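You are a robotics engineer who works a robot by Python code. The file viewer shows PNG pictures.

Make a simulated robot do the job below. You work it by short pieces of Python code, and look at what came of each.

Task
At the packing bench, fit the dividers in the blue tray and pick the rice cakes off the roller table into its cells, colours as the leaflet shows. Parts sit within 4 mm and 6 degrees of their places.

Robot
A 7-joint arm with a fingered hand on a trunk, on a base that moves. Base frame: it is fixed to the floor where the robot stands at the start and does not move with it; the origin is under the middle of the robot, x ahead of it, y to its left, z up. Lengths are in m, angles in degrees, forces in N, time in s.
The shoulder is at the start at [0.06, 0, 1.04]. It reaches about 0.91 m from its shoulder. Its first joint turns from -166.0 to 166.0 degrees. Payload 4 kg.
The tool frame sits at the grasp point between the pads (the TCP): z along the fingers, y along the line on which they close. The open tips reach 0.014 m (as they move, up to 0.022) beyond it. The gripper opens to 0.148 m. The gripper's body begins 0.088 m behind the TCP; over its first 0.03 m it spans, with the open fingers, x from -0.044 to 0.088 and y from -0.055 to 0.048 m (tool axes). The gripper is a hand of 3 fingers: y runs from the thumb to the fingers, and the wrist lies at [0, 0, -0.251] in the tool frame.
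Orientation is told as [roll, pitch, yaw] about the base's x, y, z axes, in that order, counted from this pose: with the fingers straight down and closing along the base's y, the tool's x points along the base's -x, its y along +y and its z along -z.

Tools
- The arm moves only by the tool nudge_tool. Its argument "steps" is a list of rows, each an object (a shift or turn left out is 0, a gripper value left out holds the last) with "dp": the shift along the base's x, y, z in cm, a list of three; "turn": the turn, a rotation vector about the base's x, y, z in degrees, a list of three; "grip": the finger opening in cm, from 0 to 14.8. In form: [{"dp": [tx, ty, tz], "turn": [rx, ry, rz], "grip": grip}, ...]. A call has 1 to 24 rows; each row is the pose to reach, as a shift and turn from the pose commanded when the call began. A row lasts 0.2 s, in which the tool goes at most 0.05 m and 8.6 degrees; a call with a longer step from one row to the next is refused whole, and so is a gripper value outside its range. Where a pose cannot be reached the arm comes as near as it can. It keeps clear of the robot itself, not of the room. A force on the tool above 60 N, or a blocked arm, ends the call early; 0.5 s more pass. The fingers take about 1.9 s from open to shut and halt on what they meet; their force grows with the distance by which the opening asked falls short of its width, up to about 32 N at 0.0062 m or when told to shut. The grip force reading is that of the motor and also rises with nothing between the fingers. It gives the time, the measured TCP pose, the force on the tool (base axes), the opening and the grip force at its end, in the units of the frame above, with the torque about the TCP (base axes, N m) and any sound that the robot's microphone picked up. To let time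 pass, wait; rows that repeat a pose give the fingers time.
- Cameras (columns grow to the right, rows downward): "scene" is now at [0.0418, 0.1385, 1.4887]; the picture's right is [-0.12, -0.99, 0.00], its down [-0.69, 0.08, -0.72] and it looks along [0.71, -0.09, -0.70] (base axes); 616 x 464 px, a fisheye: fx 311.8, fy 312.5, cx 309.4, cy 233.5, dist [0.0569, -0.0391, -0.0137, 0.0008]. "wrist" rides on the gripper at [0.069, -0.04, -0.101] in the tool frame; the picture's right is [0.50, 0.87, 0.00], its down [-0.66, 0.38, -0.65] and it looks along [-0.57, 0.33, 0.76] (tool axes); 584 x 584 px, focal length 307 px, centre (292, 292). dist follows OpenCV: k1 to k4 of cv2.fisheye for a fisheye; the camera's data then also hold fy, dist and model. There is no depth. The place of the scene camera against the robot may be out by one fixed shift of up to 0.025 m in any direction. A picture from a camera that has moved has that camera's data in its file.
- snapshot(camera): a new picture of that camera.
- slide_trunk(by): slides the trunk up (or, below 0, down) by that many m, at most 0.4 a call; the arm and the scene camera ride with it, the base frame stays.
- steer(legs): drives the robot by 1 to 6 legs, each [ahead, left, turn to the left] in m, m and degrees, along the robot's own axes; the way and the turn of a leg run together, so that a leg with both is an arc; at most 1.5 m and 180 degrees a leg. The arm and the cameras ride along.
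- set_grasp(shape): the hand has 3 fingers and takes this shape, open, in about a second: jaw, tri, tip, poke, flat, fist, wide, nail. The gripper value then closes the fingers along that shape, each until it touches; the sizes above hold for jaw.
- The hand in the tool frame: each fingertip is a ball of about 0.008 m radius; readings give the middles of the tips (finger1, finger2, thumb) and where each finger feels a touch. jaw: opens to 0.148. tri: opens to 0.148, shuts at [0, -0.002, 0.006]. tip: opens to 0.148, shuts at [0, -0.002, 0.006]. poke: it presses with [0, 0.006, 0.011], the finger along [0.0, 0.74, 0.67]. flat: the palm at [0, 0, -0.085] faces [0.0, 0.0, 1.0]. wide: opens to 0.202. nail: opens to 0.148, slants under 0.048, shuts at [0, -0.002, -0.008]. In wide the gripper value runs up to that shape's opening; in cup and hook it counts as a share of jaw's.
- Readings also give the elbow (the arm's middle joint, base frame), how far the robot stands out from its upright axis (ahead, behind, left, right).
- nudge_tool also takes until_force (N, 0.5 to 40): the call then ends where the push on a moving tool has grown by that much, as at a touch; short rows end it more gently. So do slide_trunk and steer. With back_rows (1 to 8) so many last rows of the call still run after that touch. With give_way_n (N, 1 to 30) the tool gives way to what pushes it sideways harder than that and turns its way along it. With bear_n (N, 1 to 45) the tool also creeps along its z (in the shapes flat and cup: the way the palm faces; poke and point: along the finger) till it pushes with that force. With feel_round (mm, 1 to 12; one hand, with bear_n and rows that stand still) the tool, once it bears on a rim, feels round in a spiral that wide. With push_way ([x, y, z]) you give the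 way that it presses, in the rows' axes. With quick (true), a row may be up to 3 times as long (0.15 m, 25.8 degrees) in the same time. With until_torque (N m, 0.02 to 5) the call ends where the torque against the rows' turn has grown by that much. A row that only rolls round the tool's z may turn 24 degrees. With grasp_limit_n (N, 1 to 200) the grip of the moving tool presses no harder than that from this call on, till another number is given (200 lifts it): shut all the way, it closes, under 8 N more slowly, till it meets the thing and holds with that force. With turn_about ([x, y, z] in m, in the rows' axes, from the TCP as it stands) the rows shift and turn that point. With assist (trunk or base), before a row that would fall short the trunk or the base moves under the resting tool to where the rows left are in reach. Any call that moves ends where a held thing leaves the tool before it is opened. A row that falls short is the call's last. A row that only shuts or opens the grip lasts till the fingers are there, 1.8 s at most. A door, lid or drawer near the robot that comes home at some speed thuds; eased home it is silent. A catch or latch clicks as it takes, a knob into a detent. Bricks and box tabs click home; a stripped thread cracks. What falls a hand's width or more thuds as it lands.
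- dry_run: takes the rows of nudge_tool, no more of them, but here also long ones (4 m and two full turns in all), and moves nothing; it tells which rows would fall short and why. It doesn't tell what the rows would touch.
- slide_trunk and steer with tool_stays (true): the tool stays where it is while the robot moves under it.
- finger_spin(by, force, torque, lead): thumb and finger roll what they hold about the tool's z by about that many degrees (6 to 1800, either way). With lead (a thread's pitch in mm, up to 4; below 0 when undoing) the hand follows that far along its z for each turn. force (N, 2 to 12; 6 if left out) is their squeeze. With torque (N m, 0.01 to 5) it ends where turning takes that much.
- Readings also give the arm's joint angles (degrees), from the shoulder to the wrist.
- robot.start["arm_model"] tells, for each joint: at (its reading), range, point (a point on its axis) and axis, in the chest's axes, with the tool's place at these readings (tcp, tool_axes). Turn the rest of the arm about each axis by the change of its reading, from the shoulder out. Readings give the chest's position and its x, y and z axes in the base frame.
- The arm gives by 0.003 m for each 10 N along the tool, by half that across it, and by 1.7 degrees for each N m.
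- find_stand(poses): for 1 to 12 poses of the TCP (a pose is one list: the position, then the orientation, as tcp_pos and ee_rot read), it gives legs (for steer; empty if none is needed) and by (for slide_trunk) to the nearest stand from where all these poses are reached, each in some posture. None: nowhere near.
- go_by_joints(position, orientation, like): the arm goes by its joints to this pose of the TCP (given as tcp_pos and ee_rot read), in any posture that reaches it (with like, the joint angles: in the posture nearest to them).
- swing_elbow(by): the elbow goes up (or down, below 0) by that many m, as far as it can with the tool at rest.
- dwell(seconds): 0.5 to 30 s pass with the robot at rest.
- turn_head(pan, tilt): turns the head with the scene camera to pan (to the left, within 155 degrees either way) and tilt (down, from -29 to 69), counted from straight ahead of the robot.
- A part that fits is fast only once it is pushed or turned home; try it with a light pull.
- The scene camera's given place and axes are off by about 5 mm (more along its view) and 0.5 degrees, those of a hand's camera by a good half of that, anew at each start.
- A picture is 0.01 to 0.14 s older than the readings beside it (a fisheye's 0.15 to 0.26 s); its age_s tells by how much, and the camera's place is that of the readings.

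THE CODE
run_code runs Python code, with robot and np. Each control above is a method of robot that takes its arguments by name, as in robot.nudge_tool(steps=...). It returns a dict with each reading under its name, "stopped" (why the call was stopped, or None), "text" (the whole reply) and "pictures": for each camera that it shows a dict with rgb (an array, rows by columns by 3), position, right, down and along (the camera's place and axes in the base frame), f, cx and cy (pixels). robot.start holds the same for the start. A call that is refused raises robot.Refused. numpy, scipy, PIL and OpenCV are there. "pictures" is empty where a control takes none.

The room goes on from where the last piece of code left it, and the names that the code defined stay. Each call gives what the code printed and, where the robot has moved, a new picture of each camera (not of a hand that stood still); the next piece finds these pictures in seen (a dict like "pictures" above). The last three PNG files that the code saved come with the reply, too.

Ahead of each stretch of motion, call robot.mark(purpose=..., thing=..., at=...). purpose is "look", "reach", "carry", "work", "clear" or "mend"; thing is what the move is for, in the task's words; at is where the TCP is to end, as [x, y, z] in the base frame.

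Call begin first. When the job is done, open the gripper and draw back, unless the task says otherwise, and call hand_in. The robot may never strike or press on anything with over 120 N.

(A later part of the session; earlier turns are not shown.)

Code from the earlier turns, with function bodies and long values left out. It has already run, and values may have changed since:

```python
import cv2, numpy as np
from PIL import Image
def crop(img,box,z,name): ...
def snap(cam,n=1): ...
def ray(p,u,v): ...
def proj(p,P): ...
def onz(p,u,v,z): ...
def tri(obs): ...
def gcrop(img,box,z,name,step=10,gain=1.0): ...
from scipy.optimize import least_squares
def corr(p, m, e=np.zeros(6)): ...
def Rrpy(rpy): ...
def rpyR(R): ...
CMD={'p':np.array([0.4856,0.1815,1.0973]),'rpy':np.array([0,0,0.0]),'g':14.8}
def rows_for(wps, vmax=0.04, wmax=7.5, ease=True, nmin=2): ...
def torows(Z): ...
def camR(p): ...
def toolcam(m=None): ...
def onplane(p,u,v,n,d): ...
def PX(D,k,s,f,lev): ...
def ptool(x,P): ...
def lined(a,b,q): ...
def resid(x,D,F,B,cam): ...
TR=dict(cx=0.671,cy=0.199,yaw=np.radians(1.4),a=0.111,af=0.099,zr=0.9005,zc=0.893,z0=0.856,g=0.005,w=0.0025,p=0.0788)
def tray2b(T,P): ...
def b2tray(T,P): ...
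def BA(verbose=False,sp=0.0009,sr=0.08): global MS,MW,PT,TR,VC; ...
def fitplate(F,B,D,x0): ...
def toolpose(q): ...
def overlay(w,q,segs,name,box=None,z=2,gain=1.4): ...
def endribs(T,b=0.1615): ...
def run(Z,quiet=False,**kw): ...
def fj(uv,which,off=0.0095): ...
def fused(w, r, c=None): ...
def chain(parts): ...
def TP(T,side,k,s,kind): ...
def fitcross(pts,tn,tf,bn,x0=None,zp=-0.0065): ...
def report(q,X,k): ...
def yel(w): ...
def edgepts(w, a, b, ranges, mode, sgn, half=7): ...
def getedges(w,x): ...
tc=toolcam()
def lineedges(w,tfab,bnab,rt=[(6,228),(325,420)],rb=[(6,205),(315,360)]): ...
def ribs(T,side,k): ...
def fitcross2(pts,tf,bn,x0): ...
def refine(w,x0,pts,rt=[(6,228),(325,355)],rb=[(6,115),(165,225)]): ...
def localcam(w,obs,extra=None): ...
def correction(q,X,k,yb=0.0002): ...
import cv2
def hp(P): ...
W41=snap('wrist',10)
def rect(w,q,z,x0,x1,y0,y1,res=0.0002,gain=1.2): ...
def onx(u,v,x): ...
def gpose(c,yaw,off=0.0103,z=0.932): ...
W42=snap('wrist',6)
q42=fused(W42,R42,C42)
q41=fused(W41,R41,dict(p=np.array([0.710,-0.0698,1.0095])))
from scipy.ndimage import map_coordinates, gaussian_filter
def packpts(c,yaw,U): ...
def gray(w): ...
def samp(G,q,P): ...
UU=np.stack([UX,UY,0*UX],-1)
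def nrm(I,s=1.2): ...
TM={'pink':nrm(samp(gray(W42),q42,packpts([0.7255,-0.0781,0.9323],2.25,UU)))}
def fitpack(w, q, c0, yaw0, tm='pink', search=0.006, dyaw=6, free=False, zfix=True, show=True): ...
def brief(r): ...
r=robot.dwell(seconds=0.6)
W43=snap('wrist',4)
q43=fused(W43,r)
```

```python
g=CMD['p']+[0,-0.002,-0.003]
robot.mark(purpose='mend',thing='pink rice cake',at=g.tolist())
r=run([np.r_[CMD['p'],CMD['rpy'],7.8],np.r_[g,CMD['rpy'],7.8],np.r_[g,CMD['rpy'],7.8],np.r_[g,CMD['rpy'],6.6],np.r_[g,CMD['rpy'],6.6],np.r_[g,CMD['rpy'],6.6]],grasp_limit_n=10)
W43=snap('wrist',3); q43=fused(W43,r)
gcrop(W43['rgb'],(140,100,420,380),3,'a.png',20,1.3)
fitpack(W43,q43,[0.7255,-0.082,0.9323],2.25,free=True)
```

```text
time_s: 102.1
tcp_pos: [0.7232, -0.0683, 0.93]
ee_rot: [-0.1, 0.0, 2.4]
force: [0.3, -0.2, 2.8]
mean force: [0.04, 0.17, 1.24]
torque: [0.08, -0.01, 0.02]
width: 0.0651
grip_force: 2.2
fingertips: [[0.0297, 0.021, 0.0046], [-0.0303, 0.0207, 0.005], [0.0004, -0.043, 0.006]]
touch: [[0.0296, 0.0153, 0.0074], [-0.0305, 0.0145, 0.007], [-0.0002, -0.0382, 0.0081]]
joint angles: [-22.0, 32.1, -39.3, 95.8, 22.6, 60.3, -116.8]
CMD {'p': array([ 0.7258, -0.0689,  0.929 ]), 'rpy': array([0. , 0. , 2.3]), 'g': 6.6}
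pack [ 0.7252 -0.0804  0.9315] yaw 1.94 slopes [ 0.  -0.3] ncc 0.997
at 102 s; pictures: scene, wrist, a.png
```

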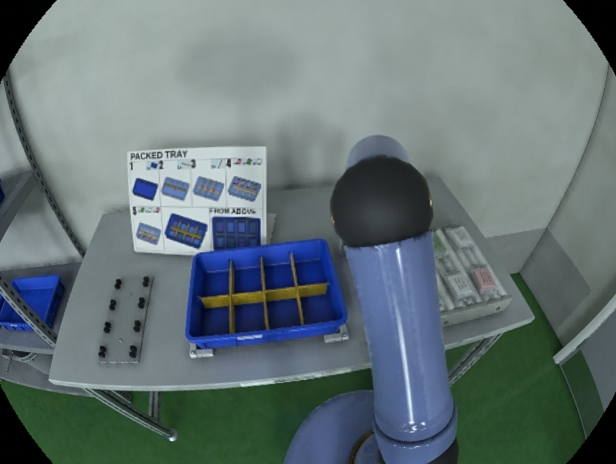

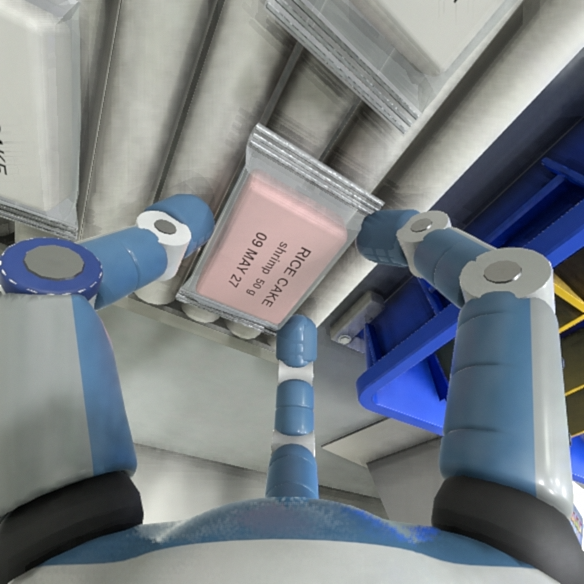

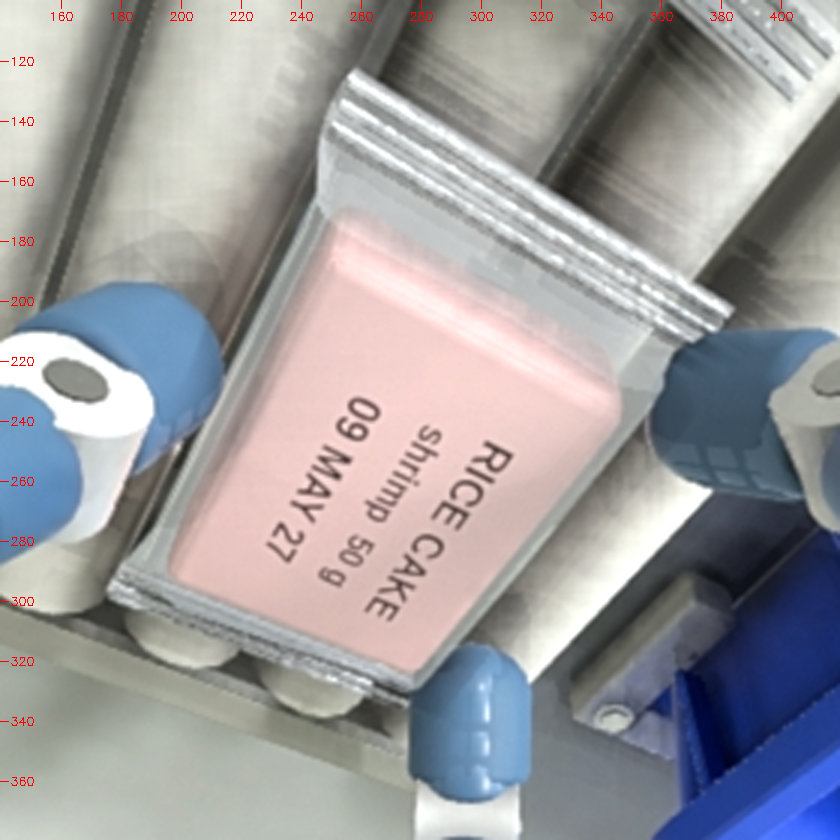

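```python
def inhand(w,tm='pink',c0=(0,-0.011,-0.003),free=True):
    # pack pose in a frame that is the tool's, turned so that it reads like the base at yaw 0
    R0=Rrpy([0,0,0]); q=dict(w)
    for k in ('position','right','down','along'): q[k]=R0@np.array(tc[k])
    return fitpack(w,q,[c0[0],c0[1],-c0[2]],0,tm,free=free,search=0.008)
inhand(W43)
robot.mark(purpose='carry',thing='pink rice cake',at=[0.72,0.327,0.908])
p0=CMD['p'].copy()
r=run([np.r_[p0+[0,0,z],CMD['rpy'],6.6] for z in (0.004,0.011,0.018)])
W44=snap('wrist',3); inhand(W44)
```

```text
pack [-0.0004 -0.0115  0.002 ] yaw -0.33 slopes [-0.  -0.2] ncc 0.997
time_s: 103.5
tcp_pos: [0.724, -0.0698, 0.946]
ee_rot: [-0.1, 0.0, 2.4]
force: [0.2, -0.8, 0.4]
torque: [0.01, 0.0, 0.02]
width: 0.0646
grip_force: 0.0
fingertips: [[0.0348, 0.0209, 0.0063], [-0.0354, 0.0193, 0.0062], [0.0008, -0.0413, 0.0062]]
joint angles: [-23.5, 31.4, -41.6, 94.5, 22.6, 62.8, -116.8]
stopped in row 3: the held thing left the tool; the commanded pose is now the measured one
CMD {'p': array([ 0.724 , -0.0698,  0.946 ]), 'rpy': array([-0.1,  0. ,  2.4]), 'g': 6.6}
pack [ 0.0001 -0.0103 -0.0132] yaw -4.93 slopes [16.1  2.4] ncc 0.522
at 103 s; pictures: scene, wrist
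```

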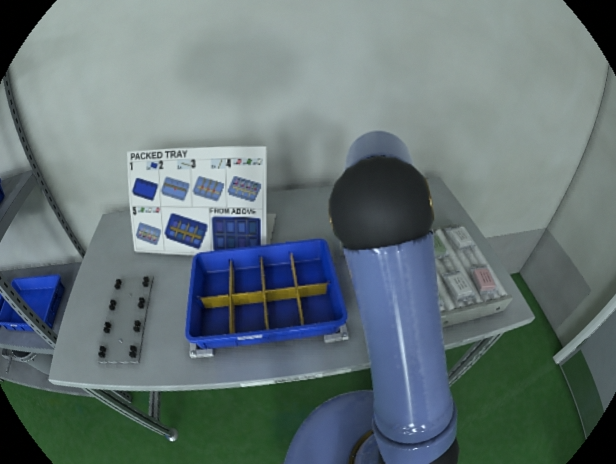

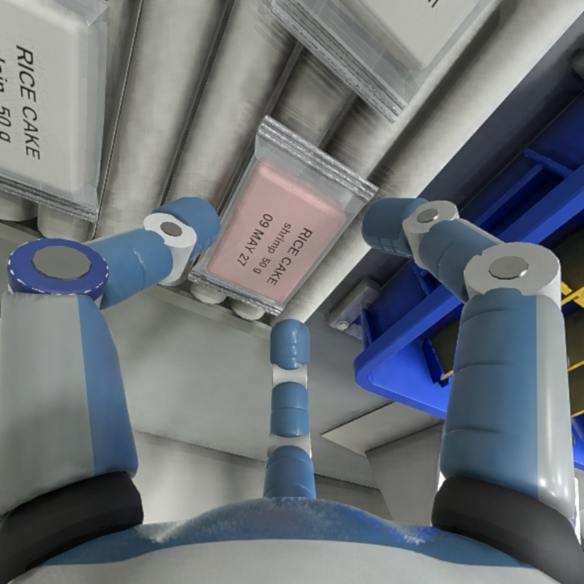

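```python
W44=snap('wrist',4); q44=corr(W44,MW); pt,Rt=toolpose(q44); print(pt,rpyR(Rt))
c,yw,_=fitpack(W44,q44,[0.7255,-0.08,0.9323],2.25,free=True)
c,yw,_=fitpack(W44,q44,[0.7255,-0.08,0.9323],2.25)
inhand(W44,c0=(0,-0.011,0.014))
for W in (W42,): inhand(W,c0=(0,-0.011,0.0))
print(toolpose(corr(W43,MW))[0],toolpose(corr(W42,MW))[0])
o=rect(W44,q44,0.9117,0.66,0.80,-0.15,-0.01,0.00015); Image.fromarray(o).save('a.png')
```

```text
[ 0.7251 -0.0686  0.9469] [-0.2555 -0.0163  2.3628]
pack [ 0.7251 -0.0788  0.9328] yaw 1.83 slopes [-0.  -0.1] ncc 0.996
pack [ 0.7254 -0.0786  0.9323] yaw 1.86 slopes [] ncc 0.993
pack [-0.0004 -0.0101 -0.0142] yaw -0.53 slopes [-0.   0.2] ncc 0.996
pack [-0.0009 -0.0105  0.0003] yaw -0.03 slopes [0.  0.2] ncc 1.0
[ 0.7264 -0.0687  0.93  ] [ 0.7259 -0.0676  0.9319]
at 103 s; pictures: a.png
```

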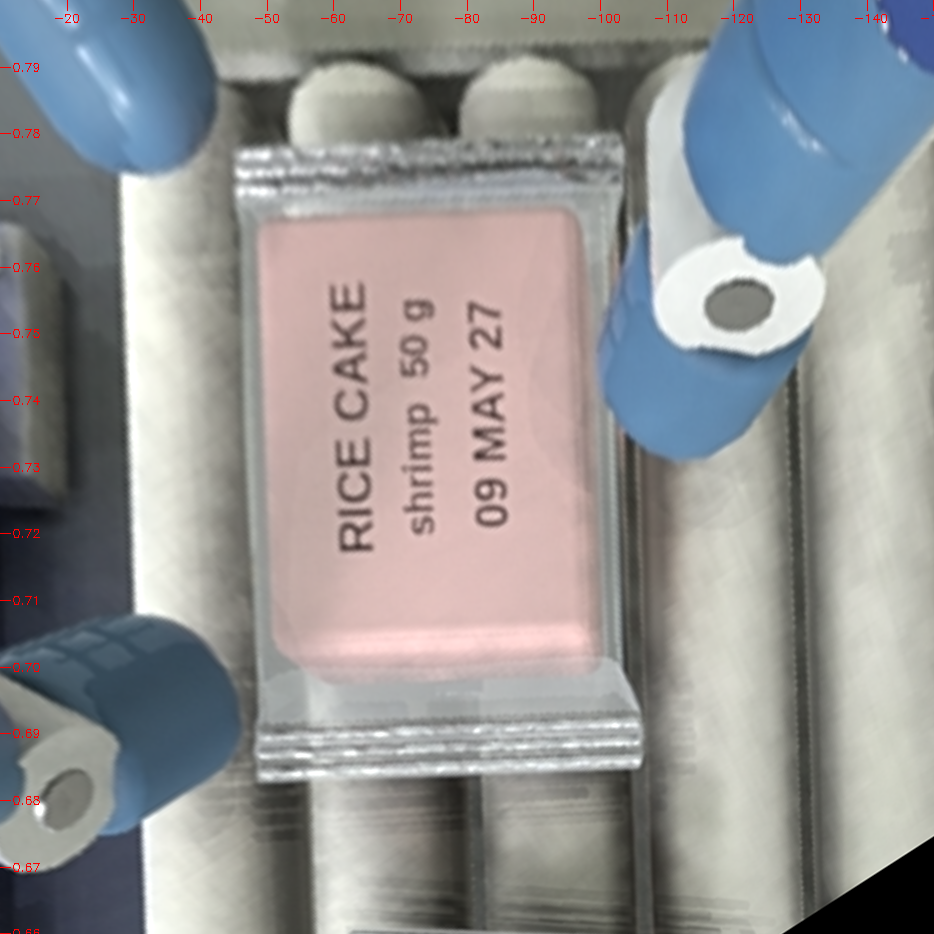

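```python
CMD.update(p=np.array([0.7255,-0.0686,0.9465]),rpy=np.array([-0.1,0.,2.4]),g=6.6)
g=np.array([0.7251,-0.0680,0.9263]); o=np.array([0.1,0,1.9])
robot.mark(purpose='mend',thing='pink rice cake',at=g.tolist())
r=run([np.r_[0.7254,-0.0684,0.943,0,0,2.2,8.2],np.r_[0.7252,-0.0681,0.934,o,8.2],np.r_[g+[0,0,0.002],o,8.2],np.r_[g,o,8.2],np.r_[g,o,6.2],np.r_[g,o,6.2],np.r_[g,o,6.2]],grasp_limit_n=10)
W45=snap('wrist',3); inhand(W45,c0=(0,-0.011,-0.006))
gcrop(W45['rgb'],(140,100,420,380),3,'a.png',20,1.3)
```

```text
time_s: 105.8
tcp_pos: [0.7263, -0.069, 0.9255]
ee_rot: [-0.2, -0.1, 1.9]
force: [0.5, 0.3, -0.1]
mean force: [-0.08, -0.06, 0.0]
torque: [0.0, 0.02, -0.01]
width: 0.0667
grip_force: 9.7
fingertips: [[0.0276, 0.0209, 0.0043], [-0.031, 0.0222, 0.0049], [0.0001, -0.0444, 0.0064]]
touch: [[0.0283, 0.0137, 0.0034], [-0.0312, 0.016, 0.0047], [0.0006, -0.0387, 0.0065]]
joint angles: [-22.8, 32.9, -40.4, 96.0, 23.7, 60.0, -117.1]
CMD {'p': array([ 0.7251, -0.068 ,  0.9263]), 'rpy': array([0.1, 0. , 1.9]), 'g': 6.2}
pack [-0.0019 -0.0128  0.0066] yaw 2.23 slopes [0.1 0.8] ncc 0.997
at 106 s; pictures: scene, wrist, a.png
```

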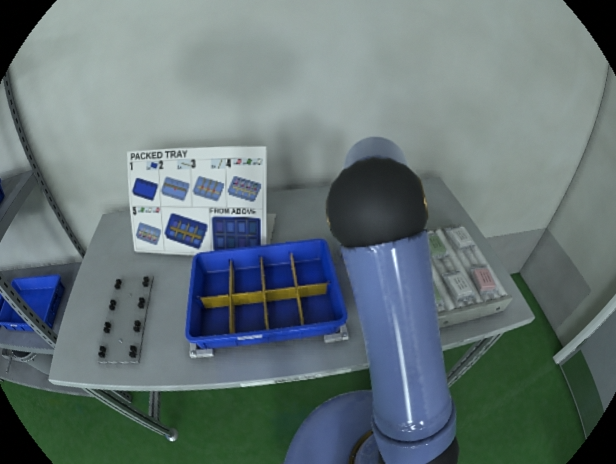

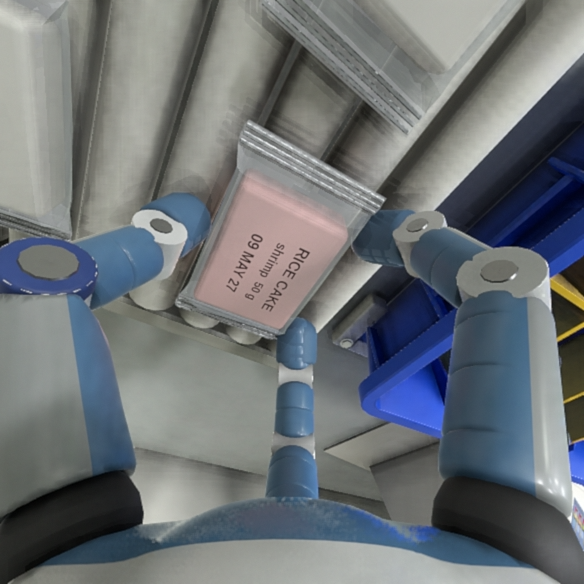

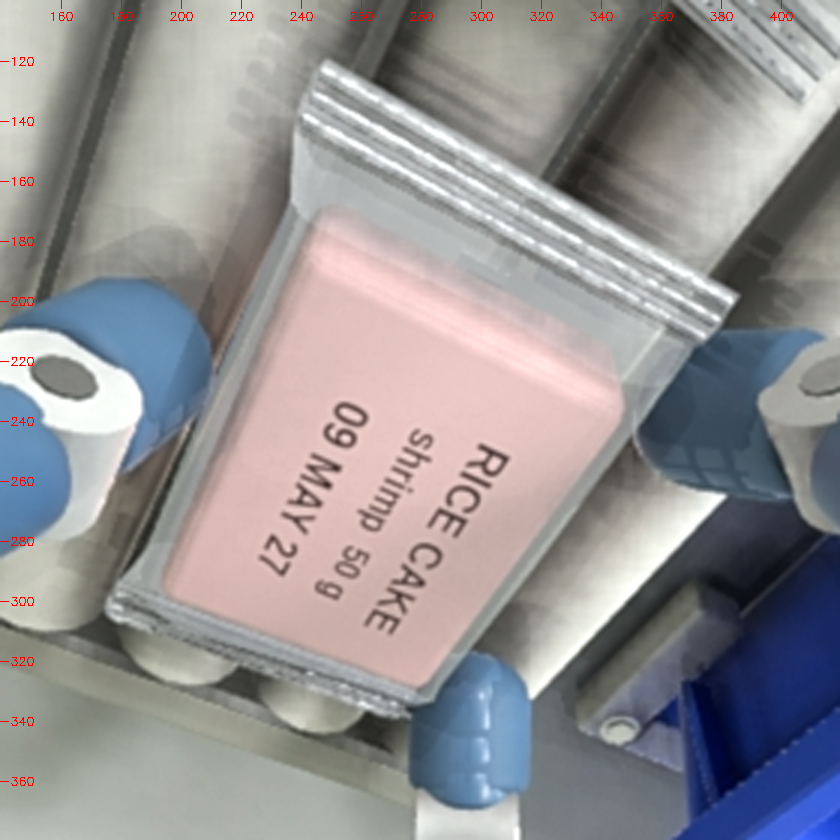

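```python
robot.mark(purpose='carry',thing='pink rice cake',at=[0.7216,0.3296,0.912])
p0=CMD['p'].copy()
r=run([np.r_[p0+[0,y,z],CMD['rpy'],6.2] for y,z in ((0,0.005),(0,0.015),(0.003,0.028),(0.008,0.038))])
W46=snap('wrist',3); inhand(W46,c0=(0,-0.012,-0.006))
```

```text
time_s: 107.0
tcp_pos: [0.7229, -0.0607, 0.9636]
ee_rot: [-0.2, -0.2, 1.9]
force: [-0.3, -0.6, -0.2]
torque: [0.02, 0.02, 0.01]
width: 0.0659
grip_force: 9.6
fingertips: [[0.0286, 0.0184, 0.0051], [-0.0313, 0.0193, 0.0049], [-0.0005, -0.0452, 0.0059]]
touch: [[0.0275, 0.0122, 0.0047], [-0.0316, 0.0128, 0.0048], [0.0006, -0.0406, 0.0062]]
joint angles: [-24.4, 29.6, -41.3, 93.5, 20.9, 64.8, -114.1]
CMD {'p': array([ 0.7251, -0.06  ,  0.9643]), 'rpy': array([0.1, 0. , 1.9]), 'g': 6.2}
pack [-0.0011 -0.015   0.0062] yaw 0.77 slopes [-0.  1.] ncc 0.997
at 107 s; pictures: scene, wrist
```

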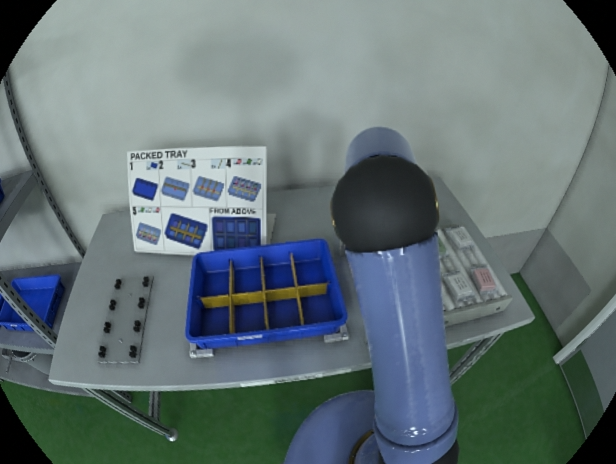

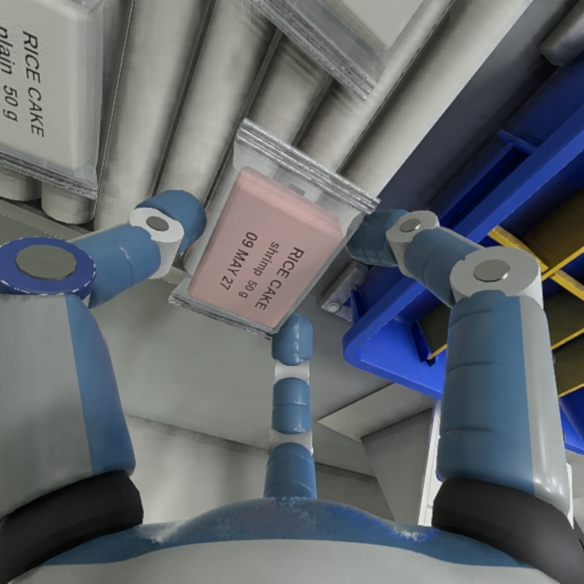

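```python
def cell(row,col,z=0.):   # row +1 far, -1 near; col 0..3 from the left
    return tray2b(TR,[row*0.056,(1.5-col)*TR['p'],z])
def handfor(target,yaw_t,ih,ihyaw,z):
    yaw=yaw_t-ihyaw; a=np.radians(yaw)
    return np.array([target[0]-(np.cos(a)*ih[0]-np.sin(a)*ih[1]),target[1]-(np.sin(a)*ih[0]+np.cos(a)*ih[1]),z]),yaw
h,yw=handfor(cell(1,0),1.8,(-0.0011,-0.015),0.8,0.945); print(cell(1,0),h,yw)
Z=rows_for([([0.724,0.0,0.972],[0.1,0,1.8],None),([0.722,0.26,0.968],[0.1,0,1.2],None),(h,[0.1,0,yw],None)],vmax=0.042)
print(len(Z))
r=run(Z)
W47=snap('wrist',5); R47=r; C47=dict(CMD); inhand(W47,c0=(0,-0.015,-0.006))
q47=fused(W47,r)
def traysegs():
    S=[]; zt=0.8935; t=0.0018
    for s in (-t,t):
        S.append(tray2b(TR,[[s,-0.158,zt],[s,0.158,zt]]))
        for k in (-1,0,1): S.append(tray2b(TR,[[-0.111,k*TR['p']+s,zt],[0.111,k*TR['p']+s,zt]]))
    a,b=0.117,0.1648
    S.append(tray2b(TR,[[a,b,0.92],[a,-b,0.92],[-a,-b,0.92],[-a,b,0.92],[a,b,0.92]]))
    return S
overlay(W47,q47,traysegs(),'a.png',z=2,gain=1.5)
```

```text
[0.7201 0.3167 0.    ] [0.7209 0.3317 0.945 ] 1.0
11
time_s: 109.6
tcp_pos: [0.7205, 0.3311, 0.9435]
ee_rot: [0.1, 0.0, 0.9]
force: [-0.4, 0.7, -1.6]
torque: [0.02, 0.01, -0.01]
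width: 0.066
grip_force: 9.5
fingertips: [[0.0286, 0.0184, 0.0051], [-0.0313, 0.0193, 0.0049], [-0.0005, -0.0452, 0.0059]]
touch: [[0.0281, 0.0123, 0.0049], [-0.0307, 0.013, 0.0058], [0.0, -0.0412, 0.0062]]
joint angles: [-53.8, 48.3, -34.7, 63.2, 26.2, 75.7, -68.8]
CMD {'p': array([0.7209, 0.3317, 0.945 ]), 'rpy': array([0.1, 0. , 1. ]), 'g': 6.2}
pack [-0.0009 -0.0151  0.0061] yaw 0.56 slopes [0. 1.] ncc 0.996
at 110 s; pictures: scene, wrist, a.png
```

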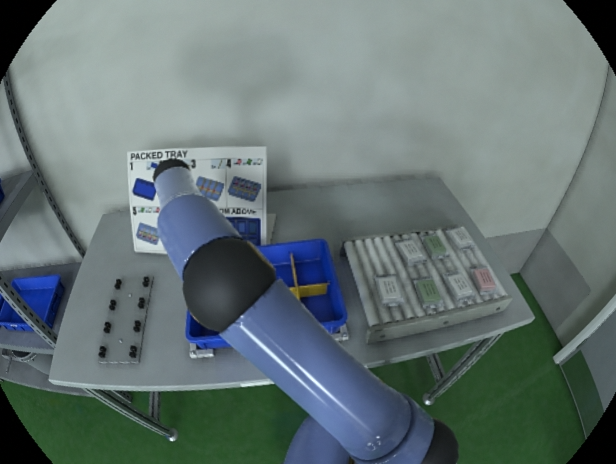

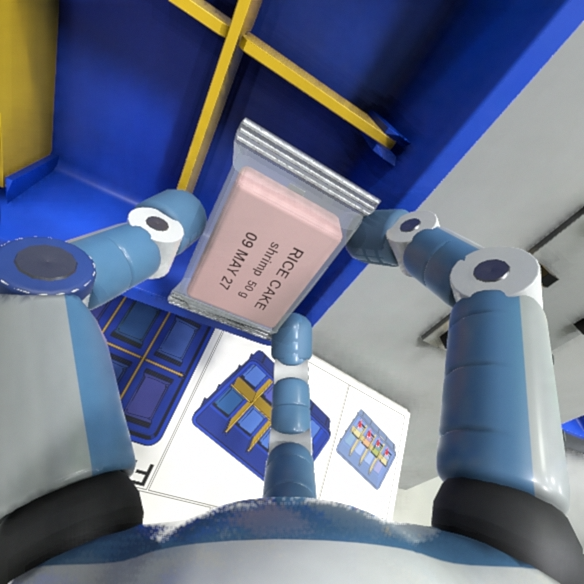

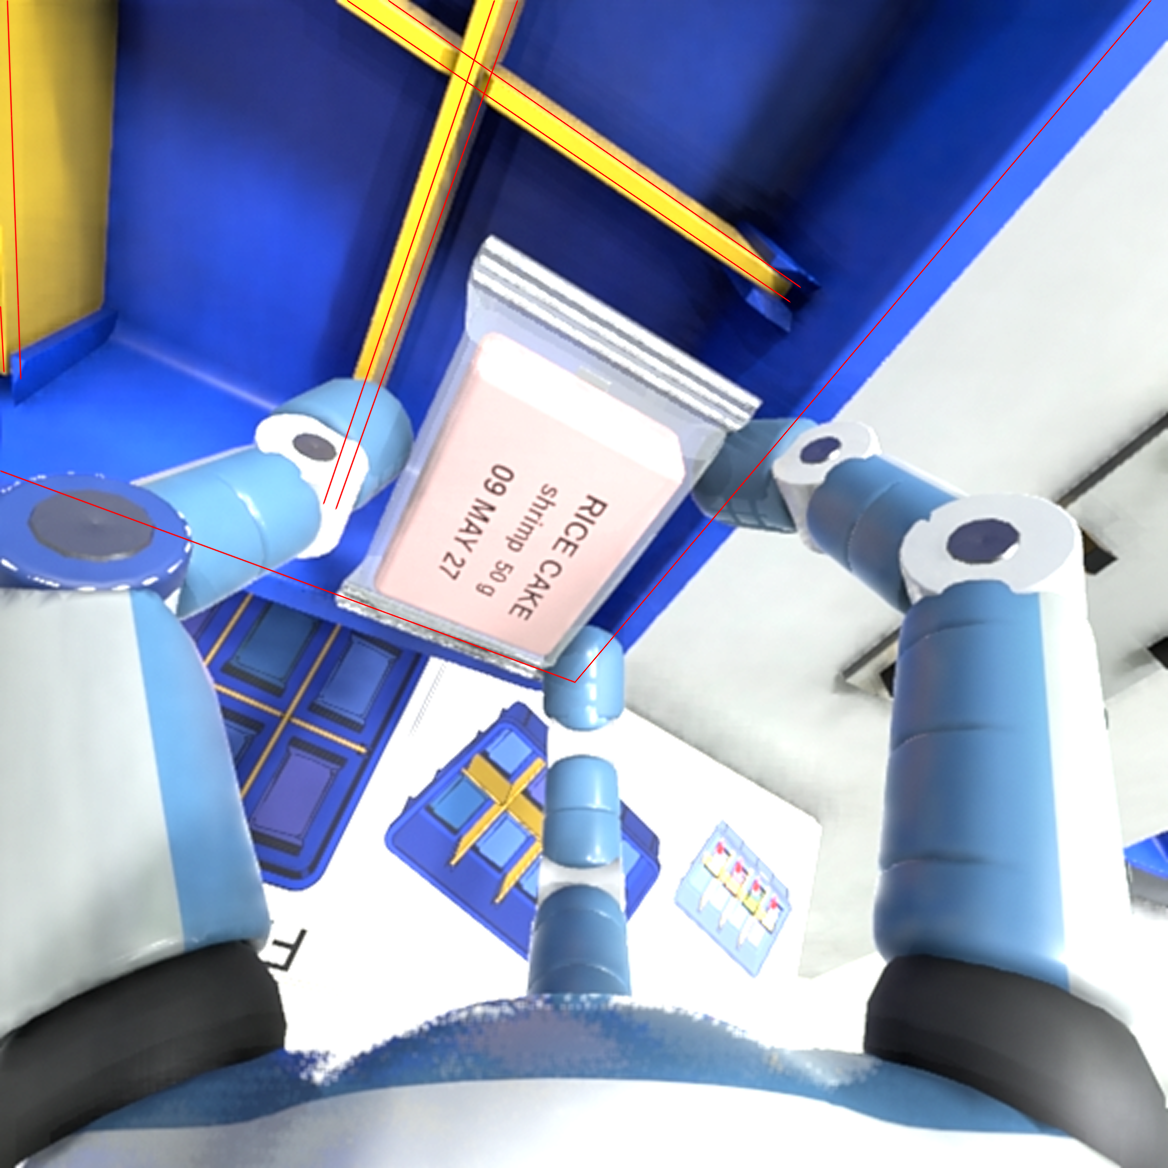

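```python
def divfit(w,q0,name=None,show=True):
    I=w.get('f32',w['rgb']).astype(np.float32)
    Yl=(0.5*(I[...,0]+I[...,1])-I[...,2])/(I.sum(2)/3+15)      # yellow > 0, tray blue < 0
    Yr=(0.5*(I[...,0]+I[...,1])-I[...,2])
    ct=b2tray(TR,q0['position']); zt=0.8935; t=0.0018; p=TR['p']; E=[]
    for s in (-1,1):
        for y in np.arange(-0.146,0.1461,0.004):
            if min(abs(y-k*p) for k in (-1,0,1))<0.008: continue
            if (ct[0]-s*t)*s<0: E.append(([s*t,y,zt],[s,0,0],[0,1,0]))
        for k in (-1,0,1):
            for x in np.arange(-0.098,0.0981,0.004):
                if abs(x)<0.008: continue
                if (ct[1]-k*p-s*t)*s<0: E.append(([x,k*p+s*t,zt],[0,s,0],[1,0,0]))
    def tb(P): return tray2b(TR,P)
    q=q0; e=np.zeros(6)
    for it,rng in enumerate((9,4)):
        Ps,Ns,Us=[],[],[]
        for P,n,d in E:
            P=np.array(P); Pb=tb(P)
            if (Pb-q['position'])@q['along']<0.03: continue
            u=proj(q,Pb); du=proj(q,tb(P+0.001*np.array(d)))-u; du/=np.linalg.norm(du); nu=np.array([du[1],-du[0]])
            if (proj(q,tb(P+0.001*np.array(n)))-u)@nu<0: nu=-nu
            if u.min()<12 or u.max()>571: continue
            ss=np.arange(-rng-2,rng+2.01,0.25); L=u+ss[:,None]*nu
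            a=np.mean([map_coordinates(Yr,[L[:,1]+j*du[1],L[:,0]+j*du[0]],order=1) for j in (-1,0,1)],0)
            b=map_coordinates(Yl,[L[:,1],L[:,0]],order=1)
            g=-np.gradient(gaussian_filter(a,2)); i=int(np.argmax(g[10:-10]))+10
            if b[i-10]<0.55 or b[i+10]>-0.75: continue
            w_=np.maximum(g[i-6:i+7],0); s_=(w_*ss[i-6:i+7]).sum()/w_.sum()
            Ps.append(Pb); Ns.append(nu); Us.append(u+s_*nu)
        Ps,Ns,Us=map(np.array,(Ps,Ns,Us))
        f=lambda e:np.r_[((proj(corr(q0,np.zeros(6),e),Ps)-Us)*Ns).sum(1)/2.5,e[:2]/0.003,e[2]/0.0008,e[3:5]/np.radians(0.08),e[5]/np.radians(0.2)]
        s=least_squares(f,e,x_scale=0.001,loss='soft_l1'); e=s.x; q=corr(q0,np.zeros(6),e)
    if show: print('divfit n',len(Ps),'shift mm',(e[:3]*1e3).round(1),'rot',np.degrees(e[3:]).round(2),'rms px',round(float(np.sqrt(np.mean((f(e)[:-6]*2.5)**2))),2))
    if name:
        overlay(w,q,traysegs(),name,z=2,gain=1.3); o=np.array(Image.open(name))
        for u in Us: cv2.circle(o,tuple(np.round((u+0.5)*2-0.5).astype(int).tolist()),2,(0,255,0),-1)
        Image.fromarray(o).save(name)
    return q
def incell(w,q,row,col,c0=None,free=True,tm='pink',search=0.008):
    c0=cell(row,col,0.8756) if c0 is None else c0
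    c,yw,n=fitpack(w,q,c0,1.8,tm,free=free,search=search,dyaw=10)
    d=b2tray(TR,c)-b2tray(TR,cell(row,col)); print('off the cell middle: dx %.1f dy %.1f mm, turn %.1f deg, top z %.4f'%(d[0]*1e3,d[1]*1e3,yw-1.8,c[2])); return c,yw
ql=divfit(W47,q47,'a.png')
print(toolpose(ql)[0],rpyR(toolpose(ql)[1]))
c,yw=incell(W47,ql,1,0,cell(1,0,0.9505))
```

```text
divfit n 25 shift mm [-1.   2.7 -0. ] rot [ 0.  0. -0.] rms px 0.12
[0.7199 0.3341 0.9438] [0.1936 0.0158 0.7932]
pack [0.7192 0.319  0.9499] yaw 1.36 slopes [0.  1.2] ncc 0.996
off the cell middle: dx -0.8 dy 2.4 mm, turn -0.4 deg, top z 0.9499
at 110 s; pictures: a.png
```

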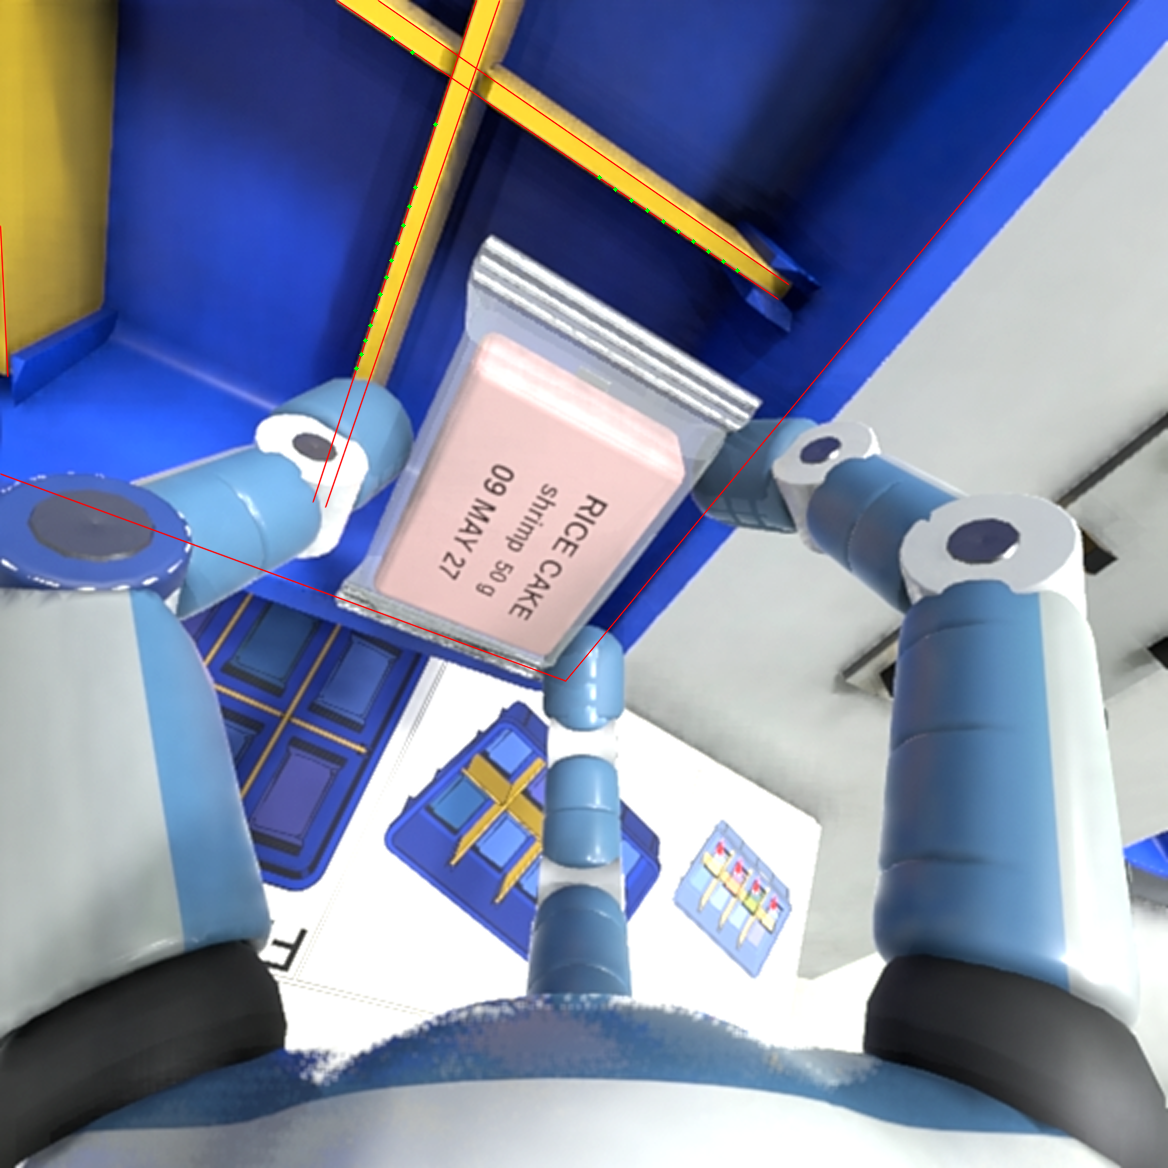

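```python
h=np.array([0.7217,0.3268,0.911]); o=np.array([0.0,0,1.7])
robot.mark(purpose='carry',thing='pink rice cake',at=h.tolist())
r=run([np.r_[0.7213,0.329,0.937,0.05,0,1.4,6.2],np.r_[h+[0,0,0.012],o,6.2],np.r_[h+[0,0,0.004],o,6.2],np.r_[h,o,6.2]])
W48=snap('wrist',4); R48=r; C48=dict(CMD); inhand(W48,c0=(0,-0.015,-0.006))
ql=divfit(W48,fused(W48,r),'a.png'); print(toolpose(ql)[0])
c,yw=incell(W48,ql,1,0,cell(1,0,0.916))
```

```text
time_s: 110.8
tcp_pos: [0.7213, 0.3256, 0.9093]
ee_rot: [0.2, 0.0, 1.4]
force: [0.6, -1.9, 0.8]
torque: [0.06, 0.02, -0.02]
width: 0.066
grip_force: 10.3
fingertips: [[0.0286, 0.0184, 0.0051], [-0.0295, 0.0192, 0.0045], [-0.0005, -0.0452, 0.0059]]
touch: [[0.0284, 0.0119, 0.0054], [-0.0312, 0.013, 0.0046], [0.001, -0.0411, 0.0054]]
joint angles: [-53.4, 49.5, -33.4, 67.1, 26.5, 70.6, -70.6]
CMD {'p': array([0.7217, 0.3268, 0.911 ]), 'rpy': array([0. , 0. , 1.7]), 'g': 6.2}
pack [-0.0011 -0.0151  0.0062] yaw 0.76 slopes [0.2 1. ] ncc 0.996
divfit n 22 shift mm [-0.2  2.6 -0. ] rot [ 0.    0.   -0.01] rms px 0.14
[0.7216 0.3286 0.9099]
pack [0.7208 0.3134 0.9159] yaw 2.06 slopes [0.2 1.4] ncc 0.996
off the cell middle: dx 0.6 dy -3.3 mm, turn 0.3 deg, top z 0.9159
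at 111 s; pictures: scene, wrist, a.png
```

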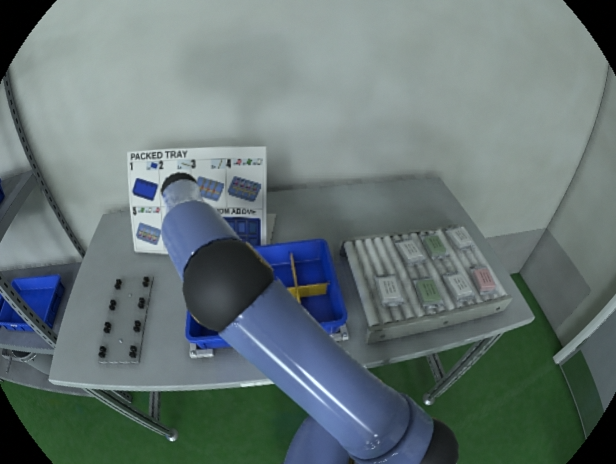

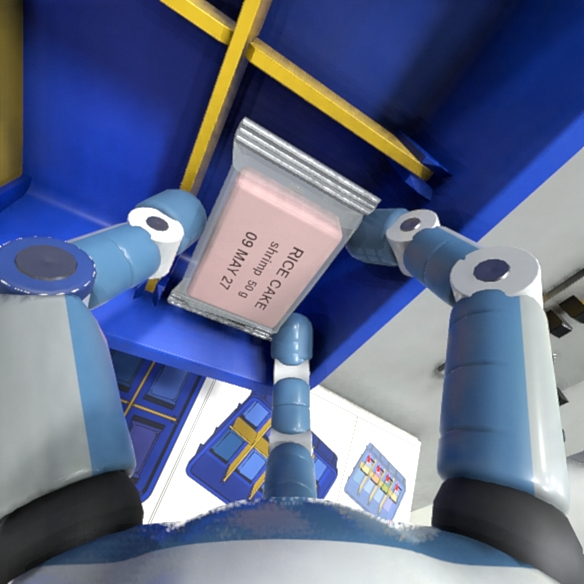

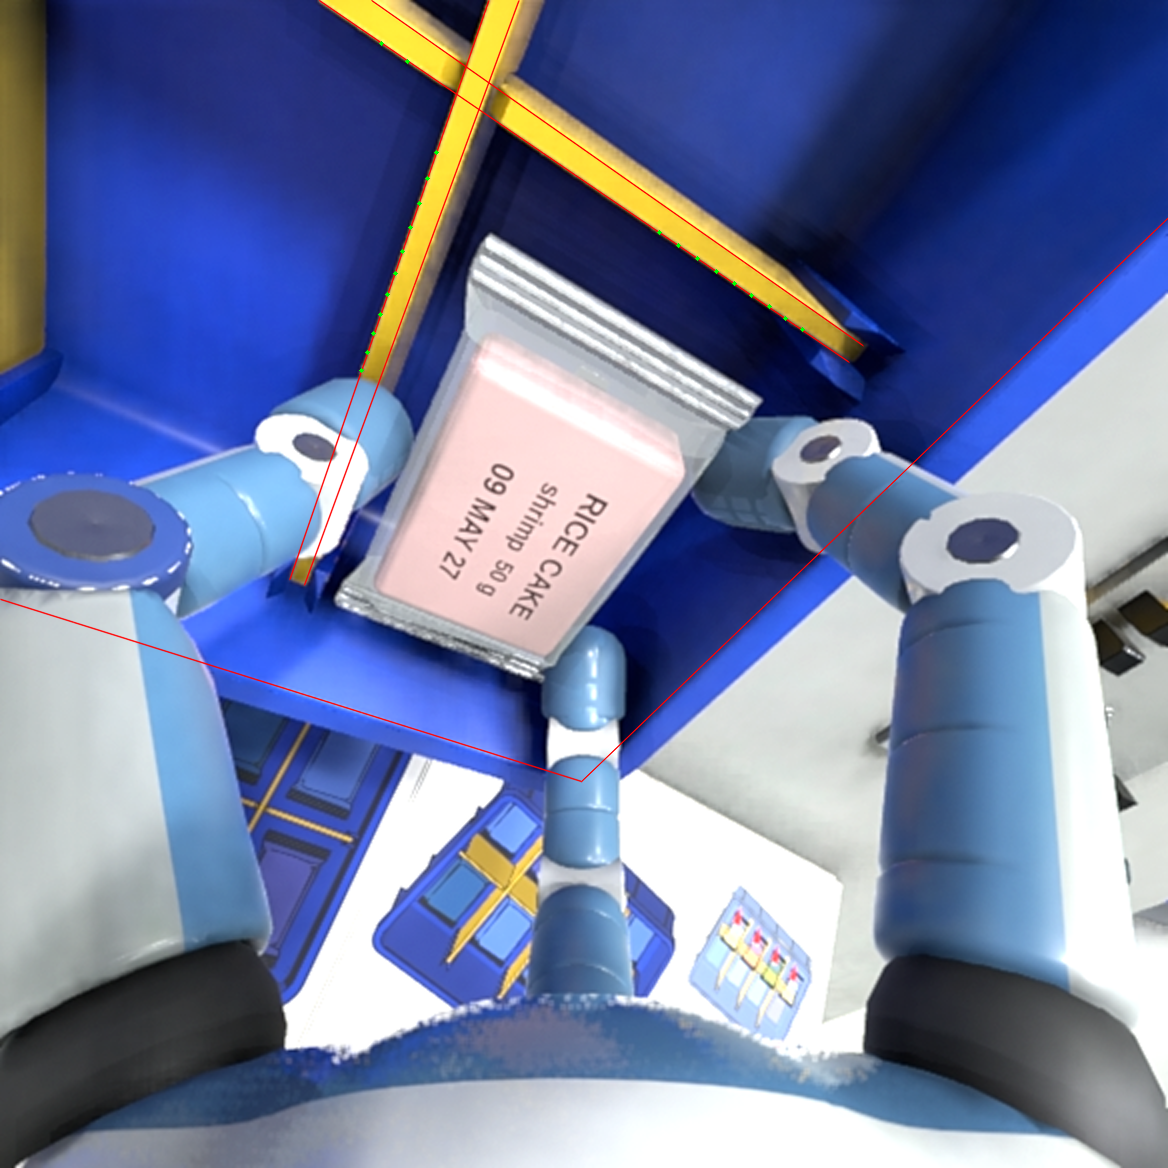

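```python
r=robot.dwell(seconds=0.5); brief(r)
Wt=snap('wrist',6); gcrop(Wt['rgb'],(240,170,500,430),4,'a.png',20,1.6)
```

```text
time_s: 111.3
tcp_pos: [0.7212, 0.3256, 0.9093]
ee_rot: [0.2, 0.0, 1.4]
force: [0.0, -1.6, -0.3]
mean force: [-0.4, -1.47, -0.27]
torque: [0.03, 0.05, -0.01]
width: 0.066
grip_force: 9.9
fingertips: [[0.0286, 0.0184, 0.0051], [-0.0295, 0.0192, 0.0045], [-0.0005, -0.0452, 0.0059]]
touch: [[0.0281, 0.0119, 0.0048], [-0.0312, 0.0127, 0.0042], [-0.0001, -0.0408, 0.0066]]
joint angles: [-53.4, 49.5, -33.4, 67.1, 26.5, 70.6, -70.6]
at 111 s; pictures: scene, wrist, a.png
```

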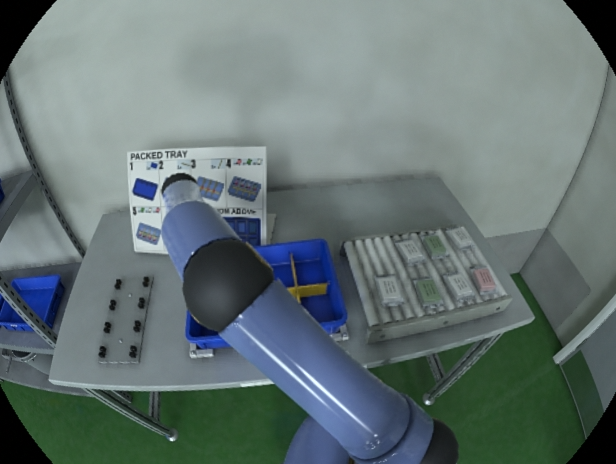

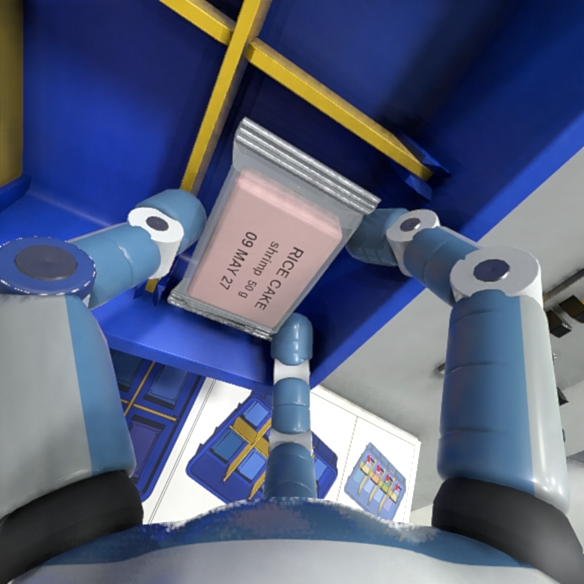

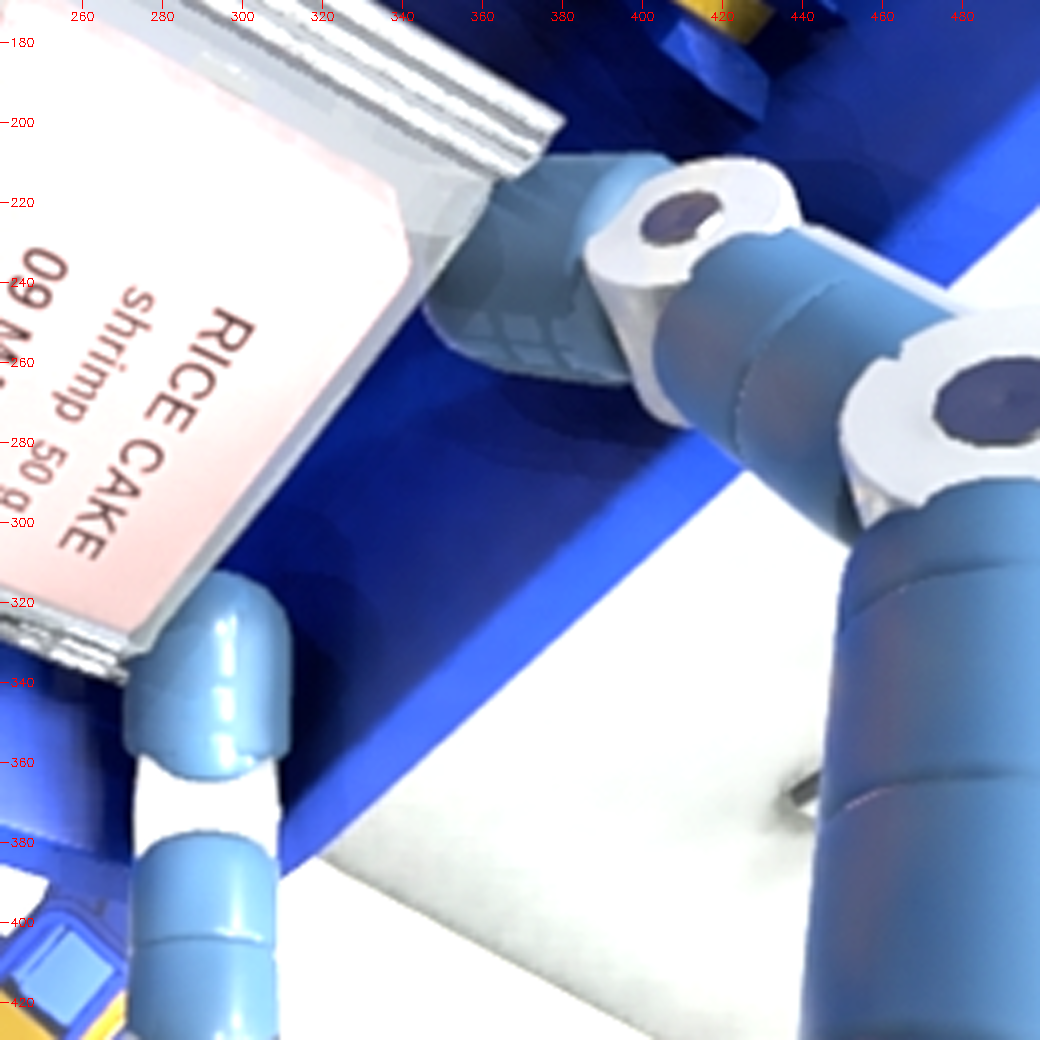

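```python
h=np.array([0.7213,0.3279,0.9125]); o=np.array([5.0,0,1.6])
robot.mark(purpose='carry',thing='pink rice cake',at=h.tolist())
r=run([np.r_[(CMD['p']+h)/2-[0,0.0005,0],3.0,0,1.65,6.2],np.r_[h,o,6.2]])
W49=snap('wrist',4); R49=r; C49=dict(CMD); inhand(W49,c0=(0,-0.015,-0.006))
ql=divfit(W49,fused(W49,r)); print(toolpose(ql)[0])
c,yw=incell(W49,ql,1,0,cell(1,0,0.916))
```

```text
time_s: 111.9
tcp_pos: [0.72, 0.3271, 0.9114]
ee_rot: [4.7, -0.1, 1.3]
force: [-0.9, 0.1, -1.3]
torque: [0.0, 0.0, 0.02]
width: 0.0659
grip_force: 9.9
fingertips: [[0.0286, 0.0184, 0.0051], [-0.0295, 0.0192, 0.0045], [-0.0005, -0.0452, 0.0059]]
touch: [[0.0283, 0.0124, 0.0056], [-0.0309, 0.0133, 0.0051], [0.0004, -0.0405, 0.0053]]
joint angles: [-52.0, 46.9, -31.7, 71.0, 29.1, 67.1, -73.4]
CMD {'p': array([0.7213, 0.3279, 0.9125]), 'rpy': array([5. , 0. , 1.6]), 'g': 6.2}
pack [-0.0011 -0.0151  0.0062] yaw 0.77 slopes [0.2 1. ] ncc 0.996
divfit n 28 shift mm [-0.2  2.1 -0. ] rot [ 0.    0.   -0.03] rms px 0.18
[0.7208 0.3296 0.9116]
pack [0.7202 0.3141 0.9162] yaw 1.91 slopes [0.7 5.5] ncc 0.996
off the cell middle: dx 0.0 dy -2.6 mm, turn 0.1 deg, top z 0.9162
at 112 s; pictures: scene, wrist
```

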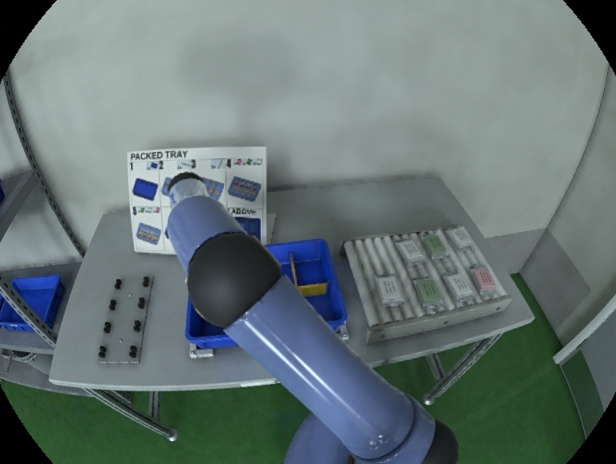

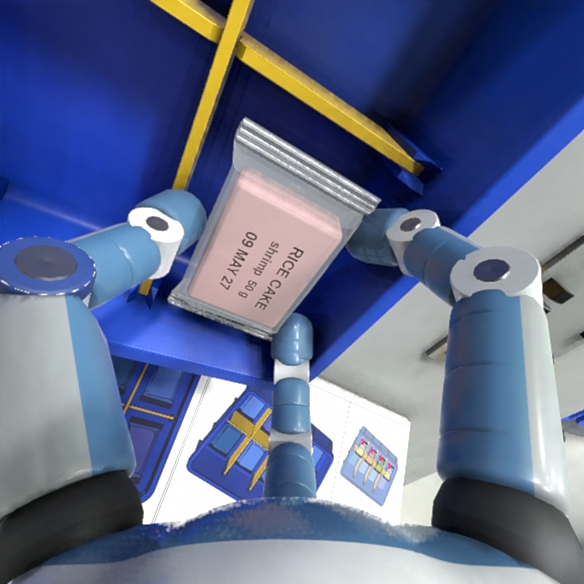

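```python
robot.mark(purpose='clear',thing='pink rice cake',at=CMD['p'].tolist())
r=run([np.r_[CMD['p'],CMD['rpy'],8.1]])
W50=snap('wrist',6); R50=r; C50=dict(CMD)
ql=divfit(W50,fused(W50,r)); print(toolpose(ql)[0])
c,yw=incell(W50,ql,1,0)
gcrop(W50['rgb'],(120,0,480,360),3,'a.png',20,1.5)
```

```text
time_s: 113.4
tcp_pos: [0.7189, 0.3259, 0.9127]
ee_rot: [5.0, -0.1, 1.3]
force: [-1.4, -2.9, 0.3]
mean force: [-0.38, -0.51, 0.74]
torque: [0.04, -0.04, 0.03]
width: 0.09
grip_force: 0.1
fingertips: [[0.0483, 0.0266, 0.0052], [-0.0453, 0.0254, 0.0058], [0.0001, -0.053, 0.006]]
touch: [[0.0542, 0.037, -0.0055], [-0.0571, 0.0343, -0.005], -]
joint angles: [-52.0, 46.6, -31.6, 71.5, 29.2, 66.8, -73.8]
CMD {'p': array([0.7213, 0.3279, 0.9125]), 'rpy': array([5. , 0. , 1.6]), 'g': 8.1}
divfit n 19 shift mm [-1.6 -1.  -0. ] rot [-0.  0. -0.] rms px 0.05
[0.7189 0.3259 0.9123]
pack [0.7211 0.318  0.8762] yaw -1.11 slopes [0.  0.1] ncc 0.991
off the cell middle: dx 1.1 dy 1.2 mm, turn -2.9 deg, top z 0.8762
at 114 s; pictures: scene, wrist, a.png
```

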